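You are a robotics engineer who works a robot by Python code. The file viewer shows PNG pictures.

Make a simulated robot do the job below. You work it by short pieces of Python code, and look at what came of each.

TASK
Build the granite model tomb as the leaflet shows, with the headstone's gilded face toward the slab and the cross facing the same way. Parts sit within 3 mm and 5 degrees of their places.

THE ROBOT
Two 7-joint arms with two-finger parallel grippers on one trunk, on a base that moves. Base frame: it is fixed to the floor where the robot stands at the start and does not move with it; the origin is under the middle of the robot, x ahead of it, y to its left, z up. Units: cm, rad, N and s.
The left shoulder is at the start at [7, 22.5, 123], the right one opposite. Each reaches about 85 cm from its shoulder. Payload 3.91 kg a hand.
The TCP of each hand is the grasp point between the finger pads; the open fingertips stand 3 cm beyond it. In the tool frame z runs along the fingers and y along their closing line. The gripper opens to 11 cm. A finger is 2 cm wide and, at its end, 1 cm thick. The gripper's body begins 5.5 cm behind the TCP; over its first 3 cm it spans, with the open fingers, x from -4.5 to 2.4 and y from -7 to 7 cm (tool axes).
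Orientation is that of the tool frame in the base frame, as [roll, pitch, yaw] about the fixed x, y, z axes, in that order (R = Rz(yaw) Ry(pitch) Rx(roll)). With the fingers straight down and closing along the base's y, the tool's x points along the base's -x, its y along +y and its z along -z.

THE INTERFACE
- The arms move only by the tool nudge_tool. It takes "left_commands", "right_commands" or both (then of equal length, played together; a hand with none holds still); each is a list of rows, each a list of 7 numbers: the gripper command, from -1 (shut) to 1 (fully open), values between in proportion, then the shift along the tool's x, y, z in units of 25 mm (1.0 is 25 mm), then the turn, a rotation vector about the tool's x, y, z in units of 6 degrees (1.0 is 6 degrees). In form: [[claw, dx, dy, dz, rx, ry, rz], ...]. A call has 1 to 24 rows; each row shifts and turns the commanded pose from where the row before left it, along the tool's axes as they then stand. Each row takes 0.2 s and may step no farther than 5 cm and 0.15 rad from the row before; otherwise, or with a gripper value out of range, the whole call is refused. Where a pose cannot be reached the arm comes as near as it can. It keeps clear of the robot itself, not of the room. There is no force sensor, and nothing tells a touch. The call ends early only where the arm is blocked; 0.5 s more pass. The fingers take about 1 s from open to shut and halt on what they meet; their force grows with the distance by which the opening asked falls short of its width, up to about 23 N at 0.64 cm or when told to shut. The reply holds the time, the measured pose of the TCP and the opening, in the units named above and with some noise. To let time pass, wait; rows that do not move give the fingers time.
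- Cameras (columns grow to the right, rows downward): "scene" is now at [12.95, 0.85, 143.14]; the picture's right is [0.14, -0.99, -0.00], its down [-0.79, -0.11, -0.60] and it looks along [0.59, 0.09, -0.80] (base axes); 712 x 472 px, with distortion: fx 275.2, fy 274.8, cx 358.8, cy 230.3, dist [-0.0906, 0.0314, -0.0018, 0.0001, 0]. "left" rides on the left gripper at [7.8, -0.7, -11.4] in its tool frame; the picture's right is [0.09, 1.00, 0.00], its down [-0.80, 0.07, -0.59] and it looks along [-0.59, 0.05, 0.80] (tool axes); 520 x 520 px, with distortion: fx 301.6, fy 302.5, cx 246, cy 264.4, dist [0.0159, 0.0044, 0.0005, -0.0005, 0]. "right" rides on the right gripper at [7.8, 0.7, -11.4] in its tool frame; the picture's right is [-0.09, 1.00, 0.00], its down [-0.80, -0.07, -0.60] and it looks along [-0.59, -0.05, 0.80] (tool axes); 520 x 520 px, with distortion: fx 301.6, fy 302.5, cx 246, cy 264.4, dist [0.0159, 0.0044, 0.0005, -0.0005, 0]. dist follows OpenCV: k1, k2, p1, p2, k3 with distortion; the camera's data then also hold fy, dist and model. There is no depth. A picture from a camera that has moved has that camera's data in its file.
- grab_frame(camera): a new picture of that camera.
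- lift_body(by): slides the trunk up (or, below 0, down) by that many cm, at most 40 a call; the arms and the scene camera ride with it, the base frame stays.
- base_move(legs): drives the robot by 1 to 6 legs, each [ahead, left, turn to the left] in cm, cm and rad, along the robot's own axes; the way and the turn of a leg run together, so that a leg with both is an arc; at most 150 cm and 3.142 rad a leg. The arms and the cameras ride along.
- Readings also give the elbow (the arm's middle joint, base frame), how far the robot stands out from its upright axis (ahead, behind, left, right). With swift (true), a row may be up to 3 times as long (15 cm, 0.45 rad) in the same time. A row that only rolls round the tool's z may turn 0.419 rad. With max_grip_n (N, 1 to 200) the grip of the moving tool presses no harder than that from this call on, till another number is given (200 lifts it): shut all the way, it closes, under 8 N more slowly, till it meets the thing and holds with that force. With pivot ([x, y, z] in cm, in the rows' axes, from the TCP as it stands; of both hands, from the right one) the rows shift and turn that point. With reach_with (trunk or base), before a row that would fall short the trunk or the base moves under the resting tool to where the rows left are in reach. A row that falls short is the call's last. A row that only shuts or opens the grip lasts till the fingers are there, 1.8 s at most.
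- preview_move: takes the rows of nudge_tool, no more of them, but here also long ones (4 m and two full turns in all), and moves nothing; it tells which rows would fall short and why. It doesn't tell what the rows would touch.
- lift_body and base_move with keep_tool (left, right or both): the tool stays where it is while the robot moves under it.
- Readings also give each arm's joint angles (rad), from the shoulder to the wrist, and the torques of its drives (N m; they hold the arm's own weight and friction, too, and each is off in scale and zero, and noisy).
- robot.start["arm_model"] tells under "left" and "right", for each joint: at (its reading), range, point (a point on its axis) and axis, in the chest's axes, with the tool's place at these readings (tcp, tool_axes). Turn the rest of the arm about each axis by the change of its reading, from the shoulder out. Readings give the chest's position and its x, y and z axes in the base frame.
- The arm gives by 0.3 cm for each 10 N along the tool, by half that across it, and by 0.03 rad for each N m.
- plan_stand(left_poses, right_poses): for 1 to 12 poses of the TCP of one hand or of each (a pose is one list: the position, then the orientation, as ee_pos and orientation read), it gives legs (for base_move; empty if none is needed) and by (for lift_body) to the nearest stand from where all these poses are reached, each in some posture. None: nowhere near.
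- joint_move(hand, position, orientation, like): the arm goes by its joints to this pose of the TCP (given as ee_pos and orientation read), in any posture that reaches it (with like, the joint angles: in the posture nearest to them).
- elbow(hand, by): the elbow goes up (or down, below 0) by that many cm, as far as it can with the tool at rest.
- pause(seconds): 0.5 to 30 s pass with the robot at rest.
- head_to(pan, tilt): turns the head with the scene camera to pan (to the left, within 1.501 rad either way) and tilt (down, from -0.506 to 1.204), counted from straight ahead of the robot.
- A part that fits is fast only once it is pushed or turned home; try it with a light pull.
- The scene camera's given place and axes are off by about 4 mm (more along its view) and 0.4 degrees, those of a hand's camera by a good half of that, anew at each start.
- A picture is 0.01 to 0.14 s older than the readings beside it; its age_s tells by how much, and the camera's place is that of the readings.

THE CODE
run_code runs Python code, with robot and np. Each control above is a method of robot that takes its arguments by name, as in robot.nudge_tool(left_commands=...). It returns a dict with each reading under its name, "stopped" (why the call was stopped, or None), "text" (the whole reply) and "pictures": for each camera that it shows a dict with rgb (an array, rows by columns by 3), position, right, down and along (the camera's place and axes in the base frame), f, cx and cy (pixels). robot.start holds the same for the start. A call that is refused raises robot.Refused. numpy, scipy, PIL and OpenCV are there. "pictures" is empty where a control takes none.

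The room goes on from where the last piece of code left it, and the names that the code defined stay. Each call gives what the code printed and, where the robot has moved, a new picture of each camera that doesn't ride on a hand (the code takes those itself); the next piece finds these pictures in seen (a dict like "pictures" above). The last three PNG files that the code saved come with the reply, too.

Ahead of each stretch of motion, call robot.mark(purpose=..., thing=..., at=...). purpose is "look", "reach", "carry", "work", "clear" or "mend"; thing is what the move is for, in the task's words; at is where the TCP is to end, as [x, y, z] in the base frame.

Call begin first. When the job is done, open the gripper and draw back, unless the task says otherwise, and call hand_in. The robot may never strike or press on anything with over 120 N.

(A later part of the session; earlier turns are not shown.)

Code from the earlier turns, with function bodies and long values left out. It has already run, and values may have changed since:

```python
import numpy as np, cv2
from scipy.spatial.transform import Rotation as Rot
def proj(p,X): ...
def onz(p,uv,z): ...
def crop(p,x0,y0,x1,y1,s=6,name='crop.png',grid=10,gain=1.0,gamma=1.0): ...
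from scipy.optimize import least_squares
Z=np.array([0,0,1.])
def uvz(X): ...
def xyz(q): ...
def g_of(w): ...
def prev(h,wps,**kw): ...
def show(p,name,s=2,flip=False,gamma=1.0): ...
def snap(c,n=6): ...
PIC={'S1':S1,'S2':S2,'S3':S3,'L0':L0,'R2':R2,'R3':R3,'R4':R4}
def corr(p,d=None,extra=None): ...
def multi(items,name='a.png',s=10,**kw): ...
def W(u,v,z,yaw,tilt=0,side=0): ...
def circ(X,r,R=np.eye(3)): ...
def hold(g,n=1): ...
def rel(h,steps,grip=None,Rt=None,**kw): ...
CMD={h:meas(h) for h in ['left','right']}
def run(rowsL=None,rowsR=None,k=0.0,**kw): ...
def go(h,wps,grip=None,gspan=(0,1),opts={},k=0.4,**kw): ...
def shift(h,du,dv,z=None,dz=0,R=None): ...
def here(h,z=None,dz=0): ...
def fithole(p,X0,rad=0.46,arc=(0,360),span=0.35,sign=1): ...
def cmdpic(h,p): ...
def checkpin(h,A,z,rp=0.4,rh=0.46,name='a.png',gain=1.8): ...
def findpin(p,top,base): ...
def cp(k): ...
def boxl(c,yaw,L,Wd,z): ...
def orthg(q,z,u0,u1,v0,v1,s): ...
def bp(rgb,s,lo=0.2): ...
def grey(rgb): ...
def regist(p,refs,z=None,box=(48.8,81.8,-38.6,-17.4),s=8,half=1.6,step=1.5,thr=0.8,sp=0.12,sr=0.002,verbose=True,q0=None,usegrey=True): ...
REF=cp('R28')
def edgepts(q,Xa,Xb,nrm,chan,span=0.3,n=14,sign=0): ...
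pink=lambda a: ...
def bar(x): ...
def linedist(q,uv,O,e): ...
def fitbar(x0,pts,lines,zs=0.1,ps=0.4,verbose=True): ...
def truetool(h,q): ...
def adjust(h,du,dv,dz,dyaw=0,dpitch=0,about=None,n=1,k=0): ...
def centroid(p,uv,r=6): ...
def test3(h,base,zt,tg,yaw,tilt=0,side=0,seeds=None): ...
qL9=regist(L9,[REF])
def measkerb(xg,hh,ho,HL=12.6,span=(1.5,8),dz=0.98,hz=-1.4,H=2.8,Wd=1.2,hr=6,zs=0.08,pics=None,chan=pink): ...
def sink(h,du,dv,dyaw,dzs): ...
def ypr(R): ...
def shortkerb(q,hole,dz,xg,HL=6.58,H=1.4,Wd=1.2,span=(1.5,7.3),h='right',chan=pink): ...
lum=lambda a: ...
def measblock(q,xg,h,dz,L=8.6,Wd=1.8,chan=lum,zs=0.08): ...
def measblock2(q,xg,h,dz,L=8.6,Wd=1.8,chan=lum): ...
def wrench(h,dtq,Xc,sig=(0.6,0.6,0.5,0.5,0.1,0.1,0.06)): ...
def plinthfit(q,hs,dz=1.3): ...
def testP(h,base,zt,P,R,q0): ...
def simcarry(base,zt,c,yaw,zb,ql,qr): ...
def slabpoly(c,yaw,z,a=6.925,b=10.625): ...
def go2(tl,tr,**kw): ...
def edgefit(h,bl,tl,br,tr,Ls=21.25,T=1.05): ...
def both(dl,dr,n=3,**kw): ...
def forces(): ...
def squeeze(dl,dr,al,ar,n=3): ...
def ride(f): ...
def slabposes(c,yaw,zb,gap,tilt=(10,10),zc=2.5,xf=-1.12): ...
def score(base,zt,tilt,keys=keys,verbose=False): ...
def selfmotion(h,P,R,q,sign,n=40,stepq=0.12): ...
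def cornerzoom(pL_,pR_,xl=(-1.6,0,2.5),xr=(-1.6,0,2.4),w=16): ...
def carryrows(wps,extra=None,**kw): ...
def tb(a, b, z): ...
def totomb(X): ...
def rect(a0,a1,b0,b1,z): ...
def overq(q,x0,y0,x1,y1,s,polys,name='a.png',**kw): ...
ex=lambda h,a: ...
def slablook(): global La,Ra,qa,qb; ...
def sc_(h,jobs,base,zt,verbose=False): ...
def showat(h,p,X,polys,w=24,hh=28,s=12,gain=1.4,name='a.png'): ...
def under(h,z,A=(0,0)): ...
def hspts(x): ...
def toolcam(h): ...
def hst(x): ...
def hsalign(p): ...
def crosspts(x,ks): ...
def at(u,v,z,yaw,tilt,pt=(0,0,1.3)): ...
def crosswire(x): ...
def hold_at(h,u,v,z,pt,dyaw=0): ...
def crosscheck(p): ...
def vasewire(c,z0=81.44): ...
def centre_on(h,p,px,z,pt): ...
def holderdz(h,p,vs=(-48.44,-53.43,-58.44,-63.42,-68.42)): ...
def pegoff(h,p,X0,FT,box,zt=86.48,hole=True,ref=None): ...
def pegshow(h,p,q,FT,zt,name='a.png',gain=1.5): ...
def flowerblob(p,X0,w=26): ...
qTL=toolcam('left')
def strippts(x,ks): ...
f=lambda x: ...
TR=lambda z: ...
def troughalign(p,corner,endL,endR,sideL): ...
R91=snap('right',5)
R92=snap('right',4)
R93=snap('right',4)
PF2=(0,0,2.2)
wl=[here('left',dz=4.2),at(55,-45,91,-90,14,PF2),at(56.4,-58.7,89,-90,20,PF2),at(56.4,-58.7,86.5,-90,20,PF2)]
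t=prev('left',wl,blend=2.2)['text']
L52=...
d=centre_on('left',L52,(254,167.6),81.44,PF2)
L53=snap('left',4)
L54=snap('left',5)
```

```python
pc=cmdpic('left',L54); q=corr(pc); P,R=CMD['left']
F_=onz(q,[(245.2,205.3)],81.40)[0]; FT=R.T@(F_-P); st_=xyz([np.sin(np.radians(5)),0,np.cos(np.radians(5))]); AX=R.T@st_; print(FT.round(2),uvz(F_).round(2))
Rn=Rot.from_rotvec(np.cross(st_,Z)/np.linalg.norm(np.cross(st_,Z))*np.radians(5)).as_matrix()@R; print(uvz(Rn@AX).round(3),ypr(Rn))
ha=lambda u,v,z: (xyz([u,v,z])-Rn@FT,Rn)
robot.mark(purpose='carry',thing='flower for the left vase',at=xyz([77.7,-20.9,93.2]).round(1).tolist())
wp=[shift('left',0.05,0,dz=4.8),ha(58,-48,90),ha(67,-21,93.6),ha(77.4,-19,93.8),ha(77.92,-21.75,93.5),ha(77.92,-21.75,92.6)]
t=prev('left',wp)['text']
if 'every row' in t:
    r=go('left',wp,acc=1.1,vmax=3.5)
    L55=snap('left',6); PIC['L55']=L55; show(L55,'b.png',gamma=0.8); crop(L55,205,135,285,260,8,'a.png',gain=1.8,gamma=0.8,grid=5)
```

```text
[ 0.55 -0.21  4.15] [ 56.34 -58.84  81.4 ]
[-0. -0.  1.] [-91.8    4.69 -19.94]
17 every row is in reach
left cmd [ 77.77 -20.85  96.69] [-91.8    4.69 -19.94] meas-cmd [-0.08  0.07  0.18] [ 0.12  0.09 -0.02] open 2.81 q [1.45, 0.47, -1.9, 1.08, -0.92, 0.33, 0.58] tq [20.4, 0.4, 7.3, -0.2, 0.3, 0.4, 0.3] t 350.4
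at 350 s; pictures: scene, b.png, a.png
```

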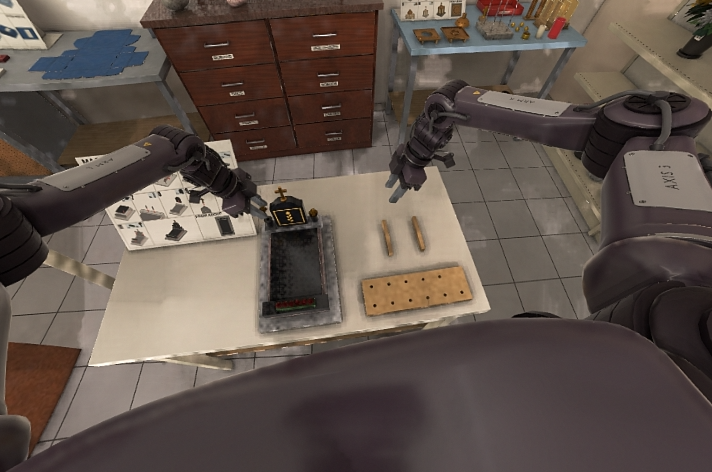

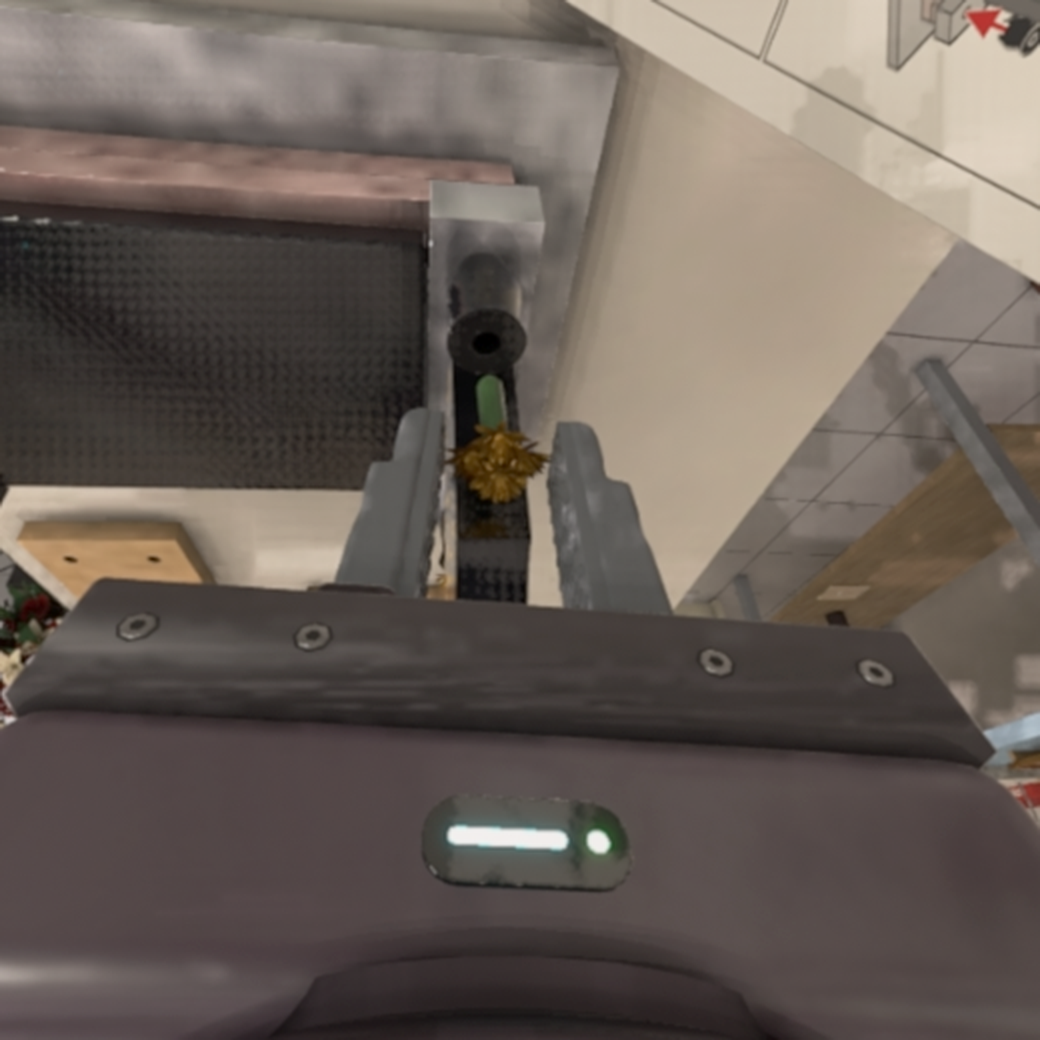

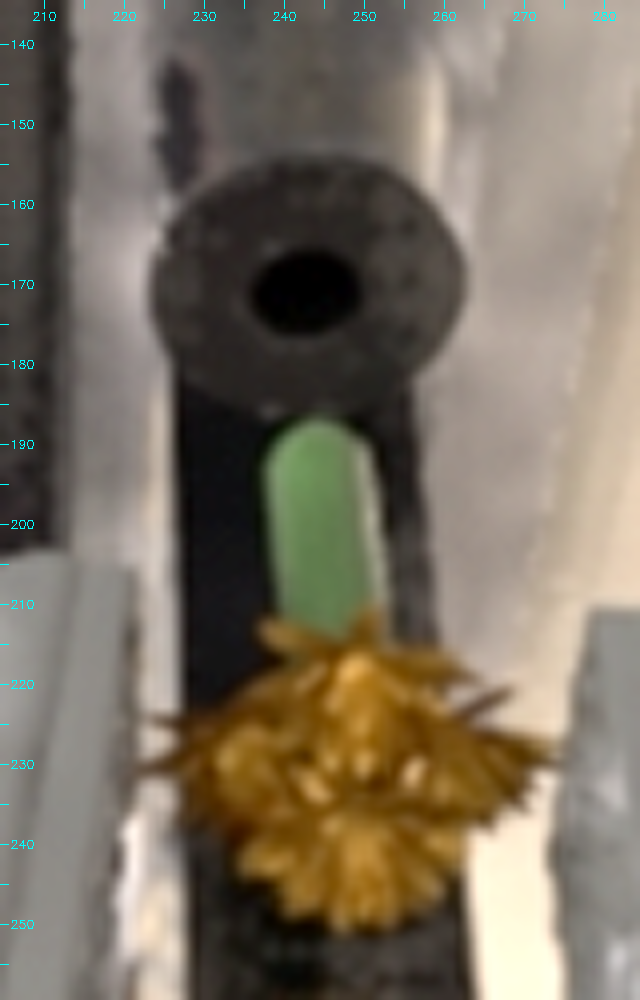

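```python
ex_=-np.array([AX[2],0,-AX[0]]); ex_/=np.linalg.norm(ex_)
so=least_squares(lambda x:proj(qTL,FT-AX*x[0]+0.25*ex_+[0,x[1],0])[0]-(243.9,186.2),[1.0,0]); print(so.x.round(2))
FT=FT+[0,so.x[1],0]
q55=regist(L55,[REF,qL9],box=(60,81.8,-21.5,-16.5),half=0.9,step=0.7); P,R=truetool('left',q55); F_=P+R@FT
XH=onz(q55,[(242.8,171.0)],89.87)[0]; d=uvz(XH-F_); print('hole',uvz(XH).round(2),'foot',uvz(F_).round(2),'shift',d.round(2))
if np.abs(d[:2]).max()<0.5:
    r=adjust('left',d[0],d[1],d[2]+1.5,n=3)
    L56=snap('left',5); q56,_=pegoff('left',L56,None,FT,(60,81.8,-21.5,-16.5),hole=False,ref=XH); pegshow('left',L56,q56,FT,89.87,gain=2.5)
```

```text
[ 1.26 -0.03]
left n 50 med px 0.28 moved [0.06 0.15 0.07] [ 0.02 -0.06  0.22]
hole [ 77.89 -21.62  89.87] foot [ 77.83 -21.52  92.88] shift [ 0.06 -0.1  -3.01]
left cmd [ 77.8  -20.93  95.25] [-91.75   4.73 -19.95] meas-cmd [ 0.15 -0.04  0.13] [ 0.01  0.   -0.08] open 2.81 q [1.42, 0.44, -1.91, 1.03, -0.89, 0.33, 0.56] tq [20.8, 1.6, 6.9, -0.5, 0.4, 0.3, 0.2] t 351.3
left n 51 med px 0.36 moved [-0.02  0.16 -0.17] [ 0.04 -0.04  0.04]
true foot [ 78.05 -21.68  91.2 ] cmd foot [ 77.92 -21.83  91.16] axis [-0.  0.  1.]
shift to ref [-0.17  0.06 -1.33]
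at 351 s; pictures: scene, a.png
```

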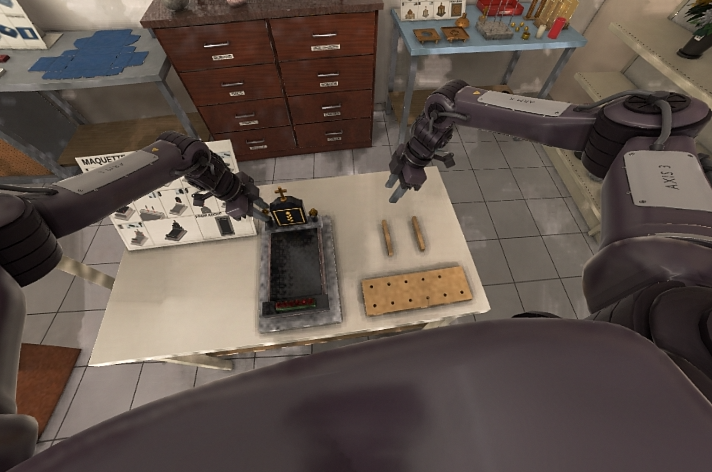

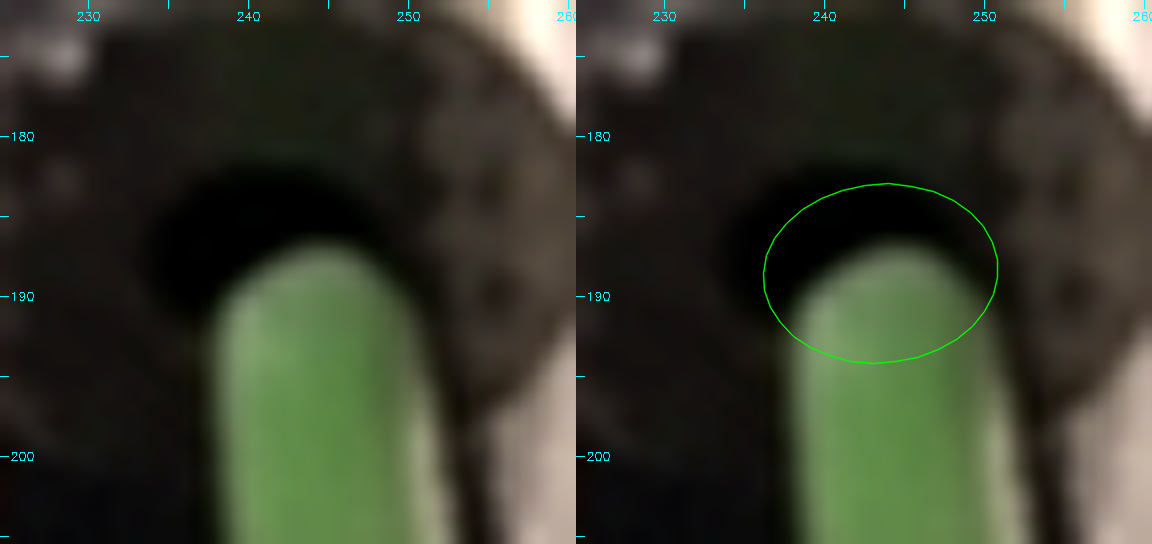

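```python
r=rel('left',[(-0.14,0.07,0),(0,0,-0.2),(0,0,-0.3),(0,0,-0.4),(0,0,-0.4),(0,0,-0.4),(0,0,-0.3),(0,0,-0.2)])
L57=snap('left',5); q57,_=pegoff('left',L57,None,FT,(60,81.8,-21.5,-16.5),hole=False,ref=XH)
multi([(L55,247,215,38,48),(L57,247,215,38,48)],'a.png',s=9,gain=2.2,grid=5)
```

```text
left cmd [ 77.66 -20.86  93.05] [-91.75   4.73 -19.95] meas-cmd [0.16 0.16 0.11] [ 0.11  0.1  -0.1 ] open 2.81 q [1.38, 0.42, -1.91, 0.98, -0.86, 0.34, 0.54] tq [19.8, 0.0, 6.5, -0.5, 0.2, 0.2, 0.2] t 353.1
left n 52 med px 0.47 moved [-0.06  0.13 -0.04] [ 0.05 -0.13  0.02]
true foot [ 77.89 -21.43  89.11] cmd foot [ 77.78 -21.76  88.96] axis [-0.001  0.001  1.   ]
shift to ref [-0.01 -0.19  0.76]
at 353 s; pictures: scene, a.png
```

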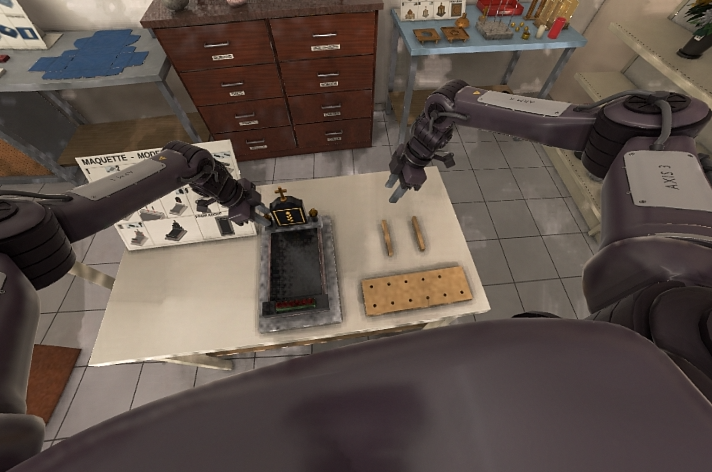

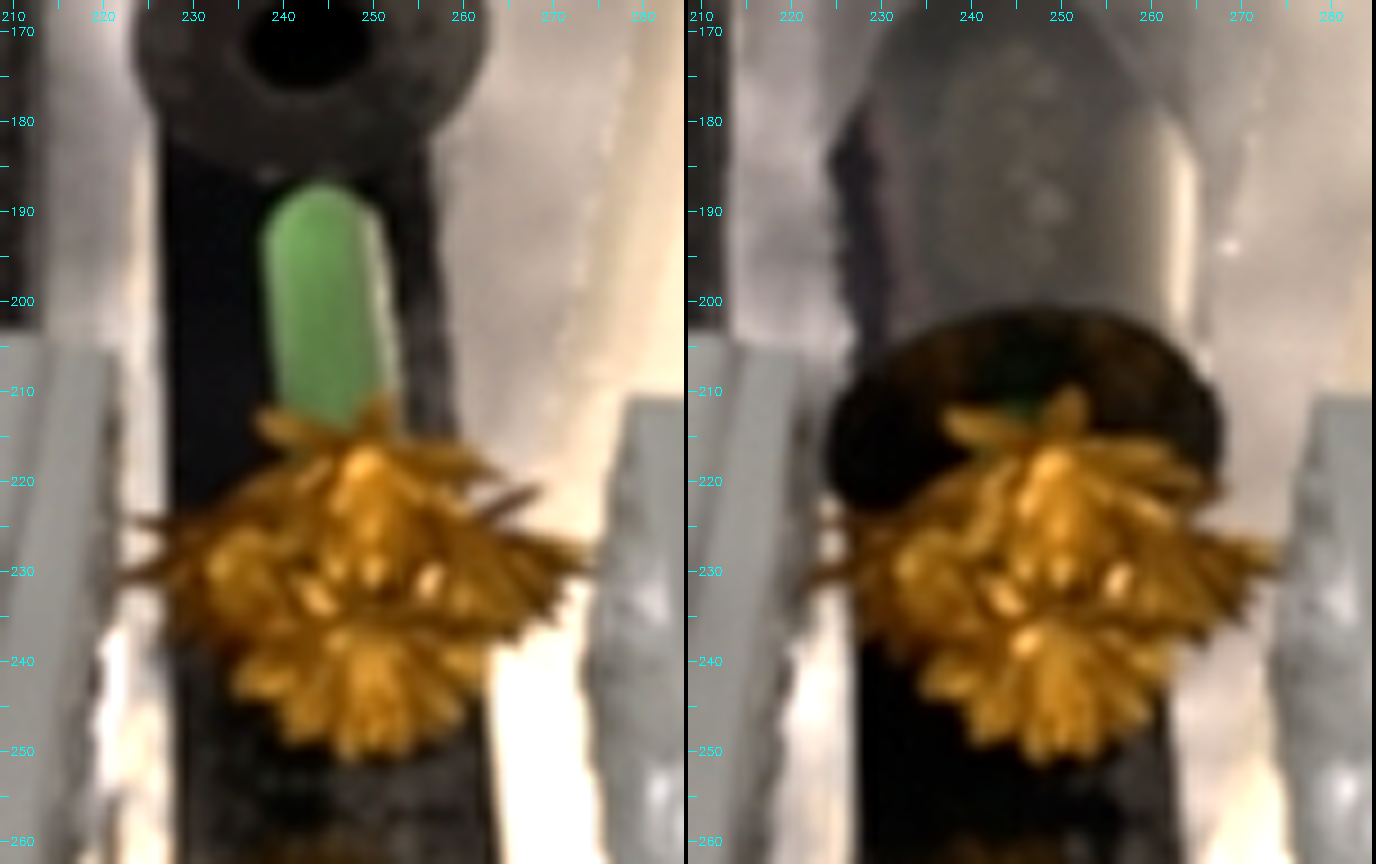

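```python
robot.mark(purpose='clear',thing='flower in the left vase',at=xyz([68,-8,102]).round(1).tolist())
r=rel('left',[(0,0,0.05),(0,0,0),(0,0,0)],grip=g_of(4.4))
L58=snap('left',4)
wp=[shift('left',-0.3,1.8,dz=4.2),W(72,-14.5,102,-92,14)]
r=go('left',wp,grip=g_of(8),gspan=(0.4,1),blend=2.2,opts={'max_grip_n':200})
L59=snap('left',8); PIC['L59']=L59; S20=snap('scene',8); PIC['S20']=S20
multi([(L57,247,215,38,48),(L58,247,215,38,48)],'a.png',s=9,gain=2.2,grid=5); show(L59,'b.png',gamma=0.8); crop(S20,240,175,360,340,7,'c.png',gain=1.4,gamma=0.85,grid=0)
```

```text
left cmd [ 77.66 -20.86  93.1 ] [-91.75   4.73 -19.95] meas-cmd [0.11 0.13 0.06] [ 0.08  0.1  -0.09] open 4.44 q [1.38, 0.42, -1.91, 0.99, -0.86, 0.33, 0.55] tq [21.0, 0.6, 6.5, -0.9, 0.2, 0.4, 0.2] t 354.3
left cmd [ 72.  -14.5 102. ] [-92.    -0.48 -13.99] meas-cmd [-0.05  0.07  0.02] [ 0.08  0.25 -0.19] open 7.96 q [1.62, 0.68, -1.96, 1.36, -1.09, 0.32, 0.58] tq [19.0, -1.1, 7.4, -1.0, 0.0, 0.4, 0.1] t 355.9
at 356 s; pictures: scene, a.png, b.png, c.png
```

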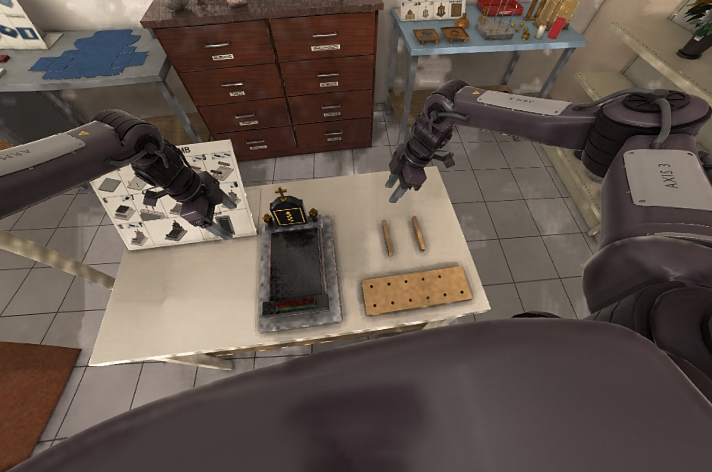

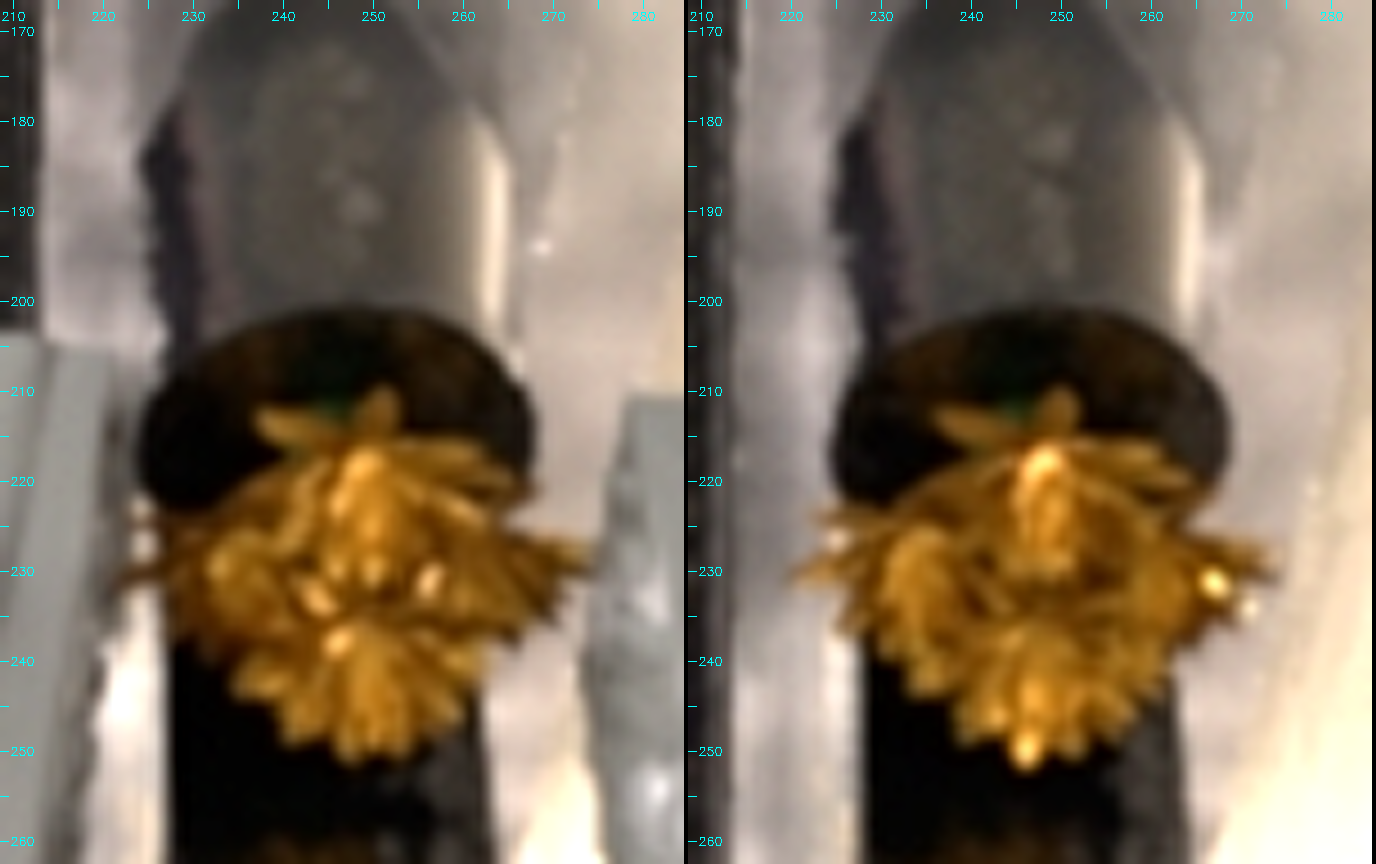

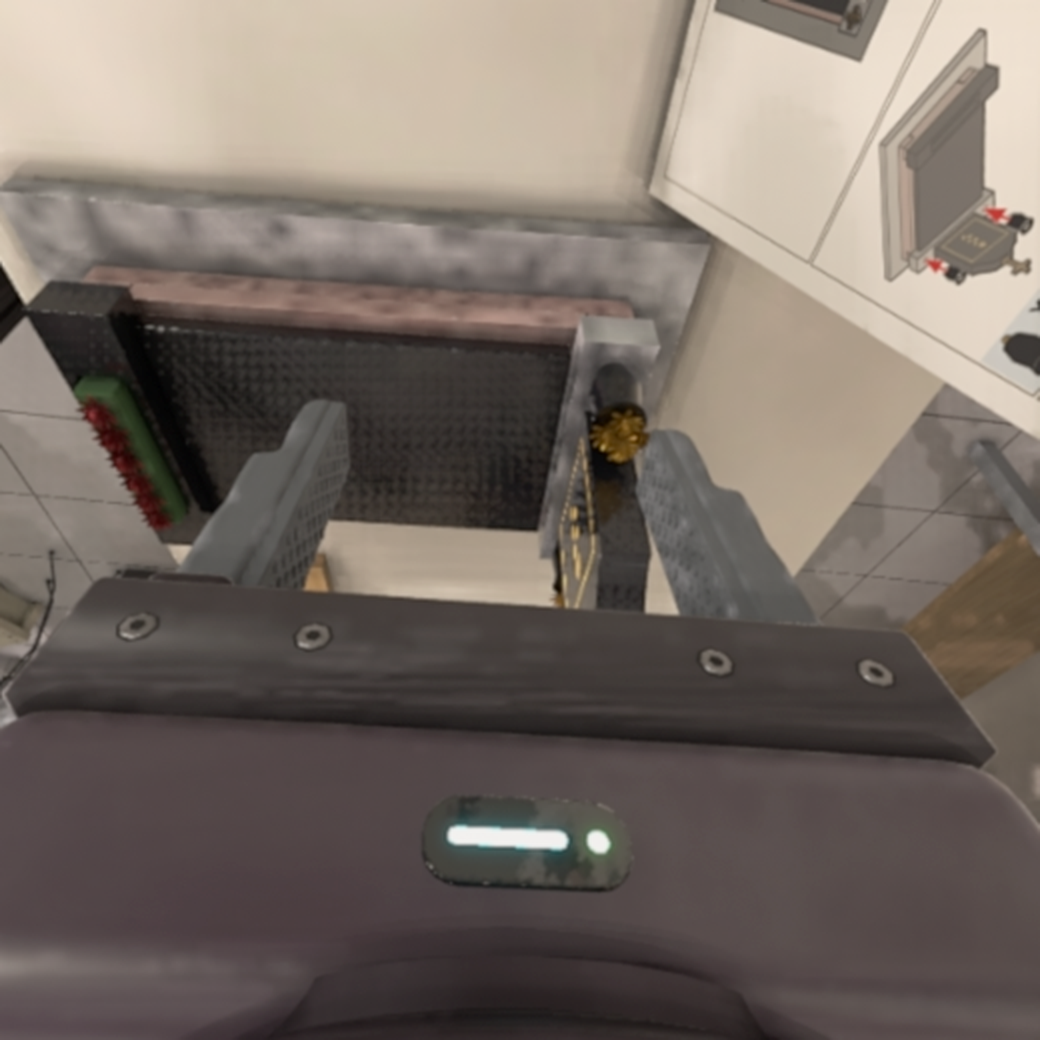

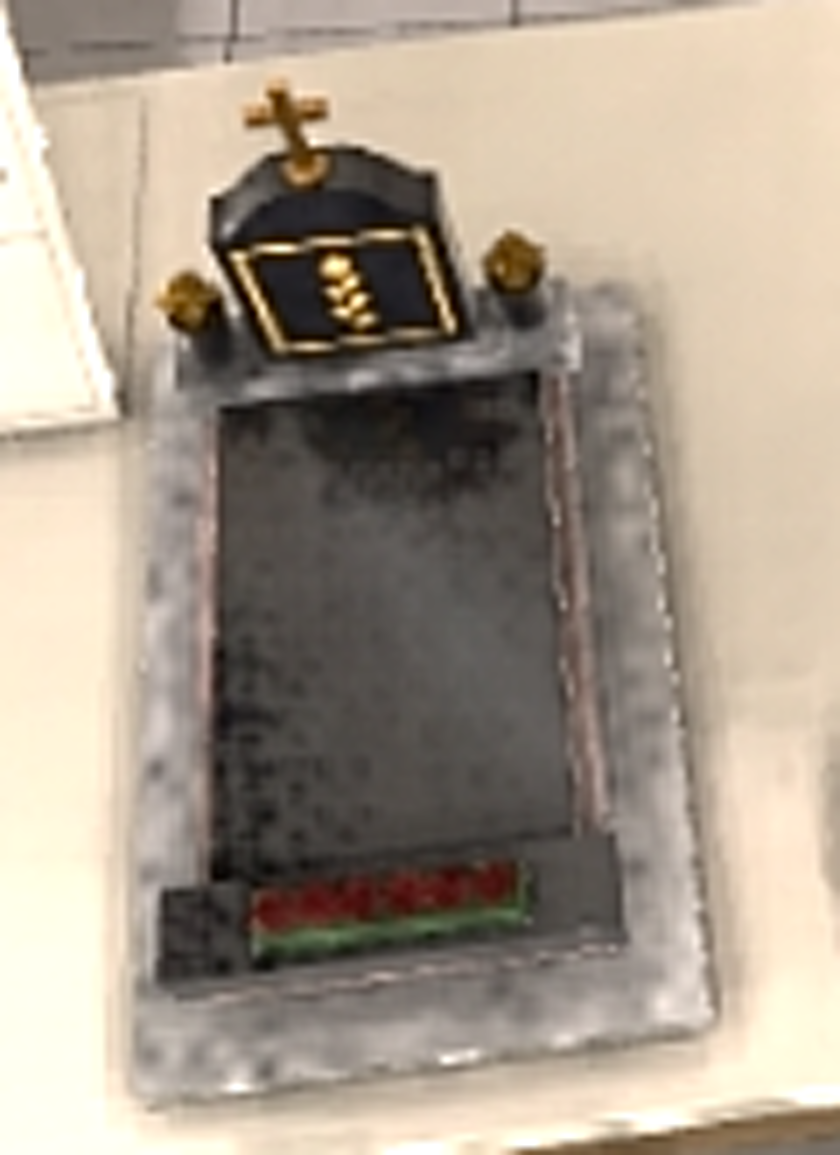

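```python
from PIL import Image
for cam in ["scene","left","right"]:
    r = robot.grab_frame(camera=cam)
    p = r["pictures"][cam]
    im = Image.fromarray(np.asarray(p["rgb"]).astype(np.uint8))
    im = im.resize((im.width*2, im.height*2), Image.LANCZOS)
    im.save(f"final_{cam}.png")
print(r["text"][:1500])
```

```text
taken
at 356 s; pictures: final_scene.png, final_left.png, final_right.png
```

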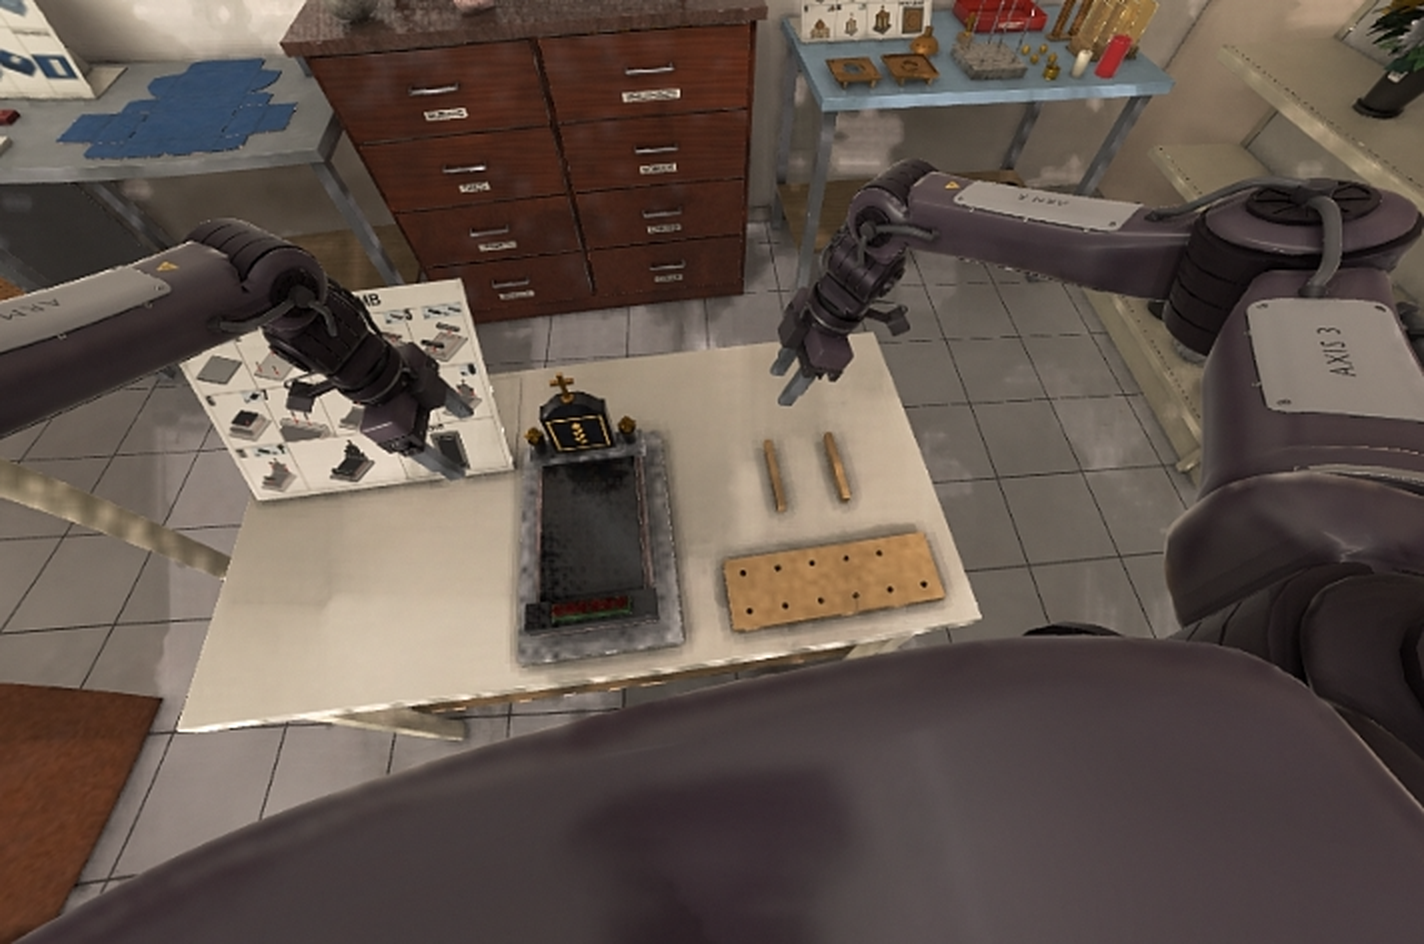

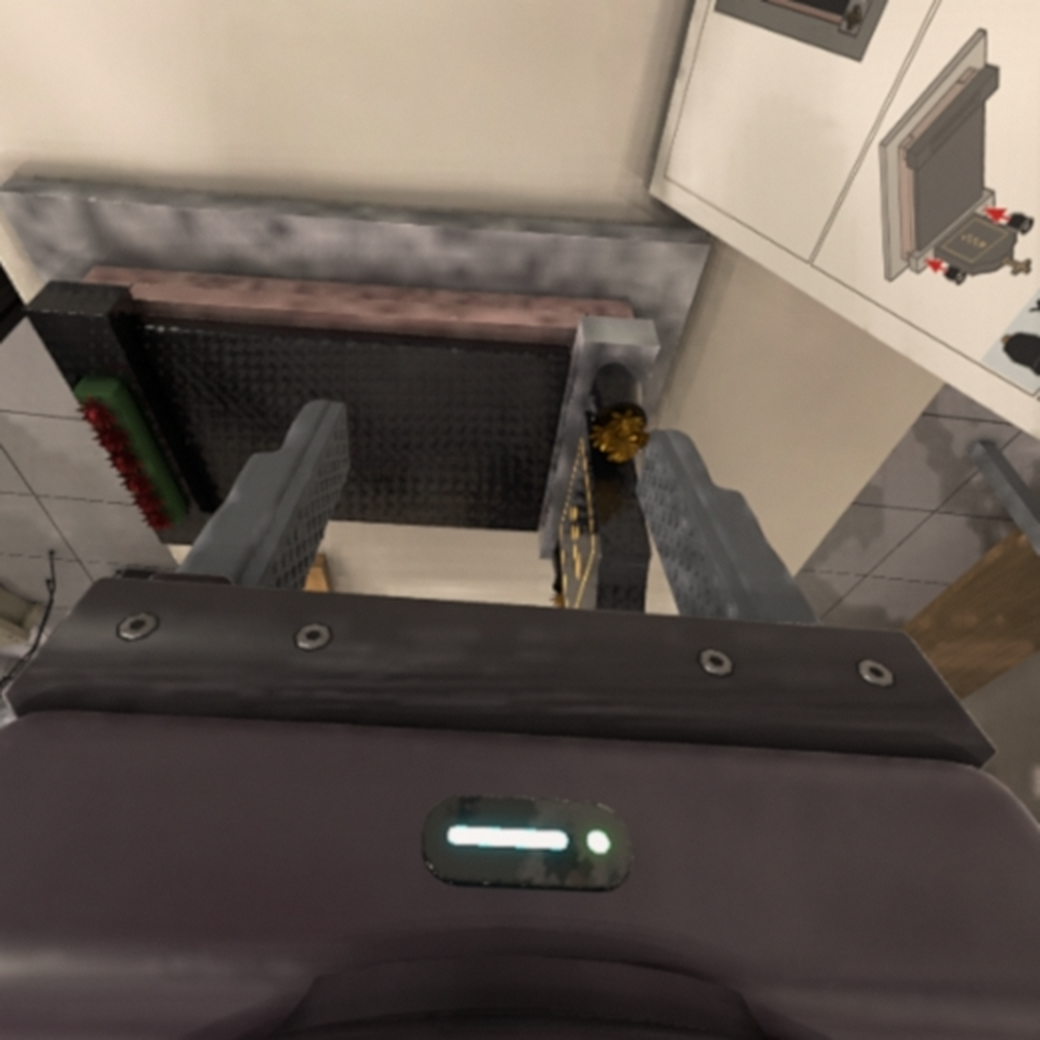

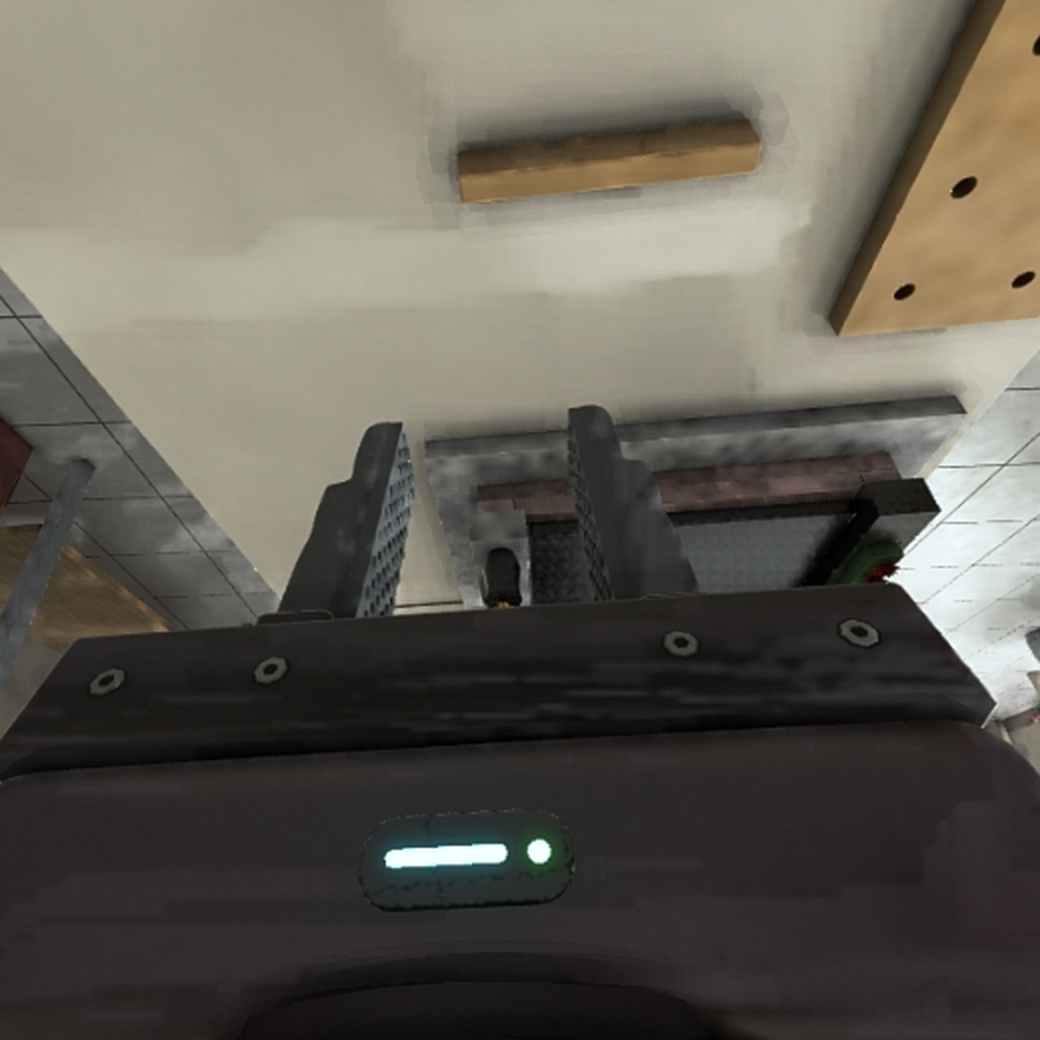

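Request:
hand_in()

```text
Handed in.
```

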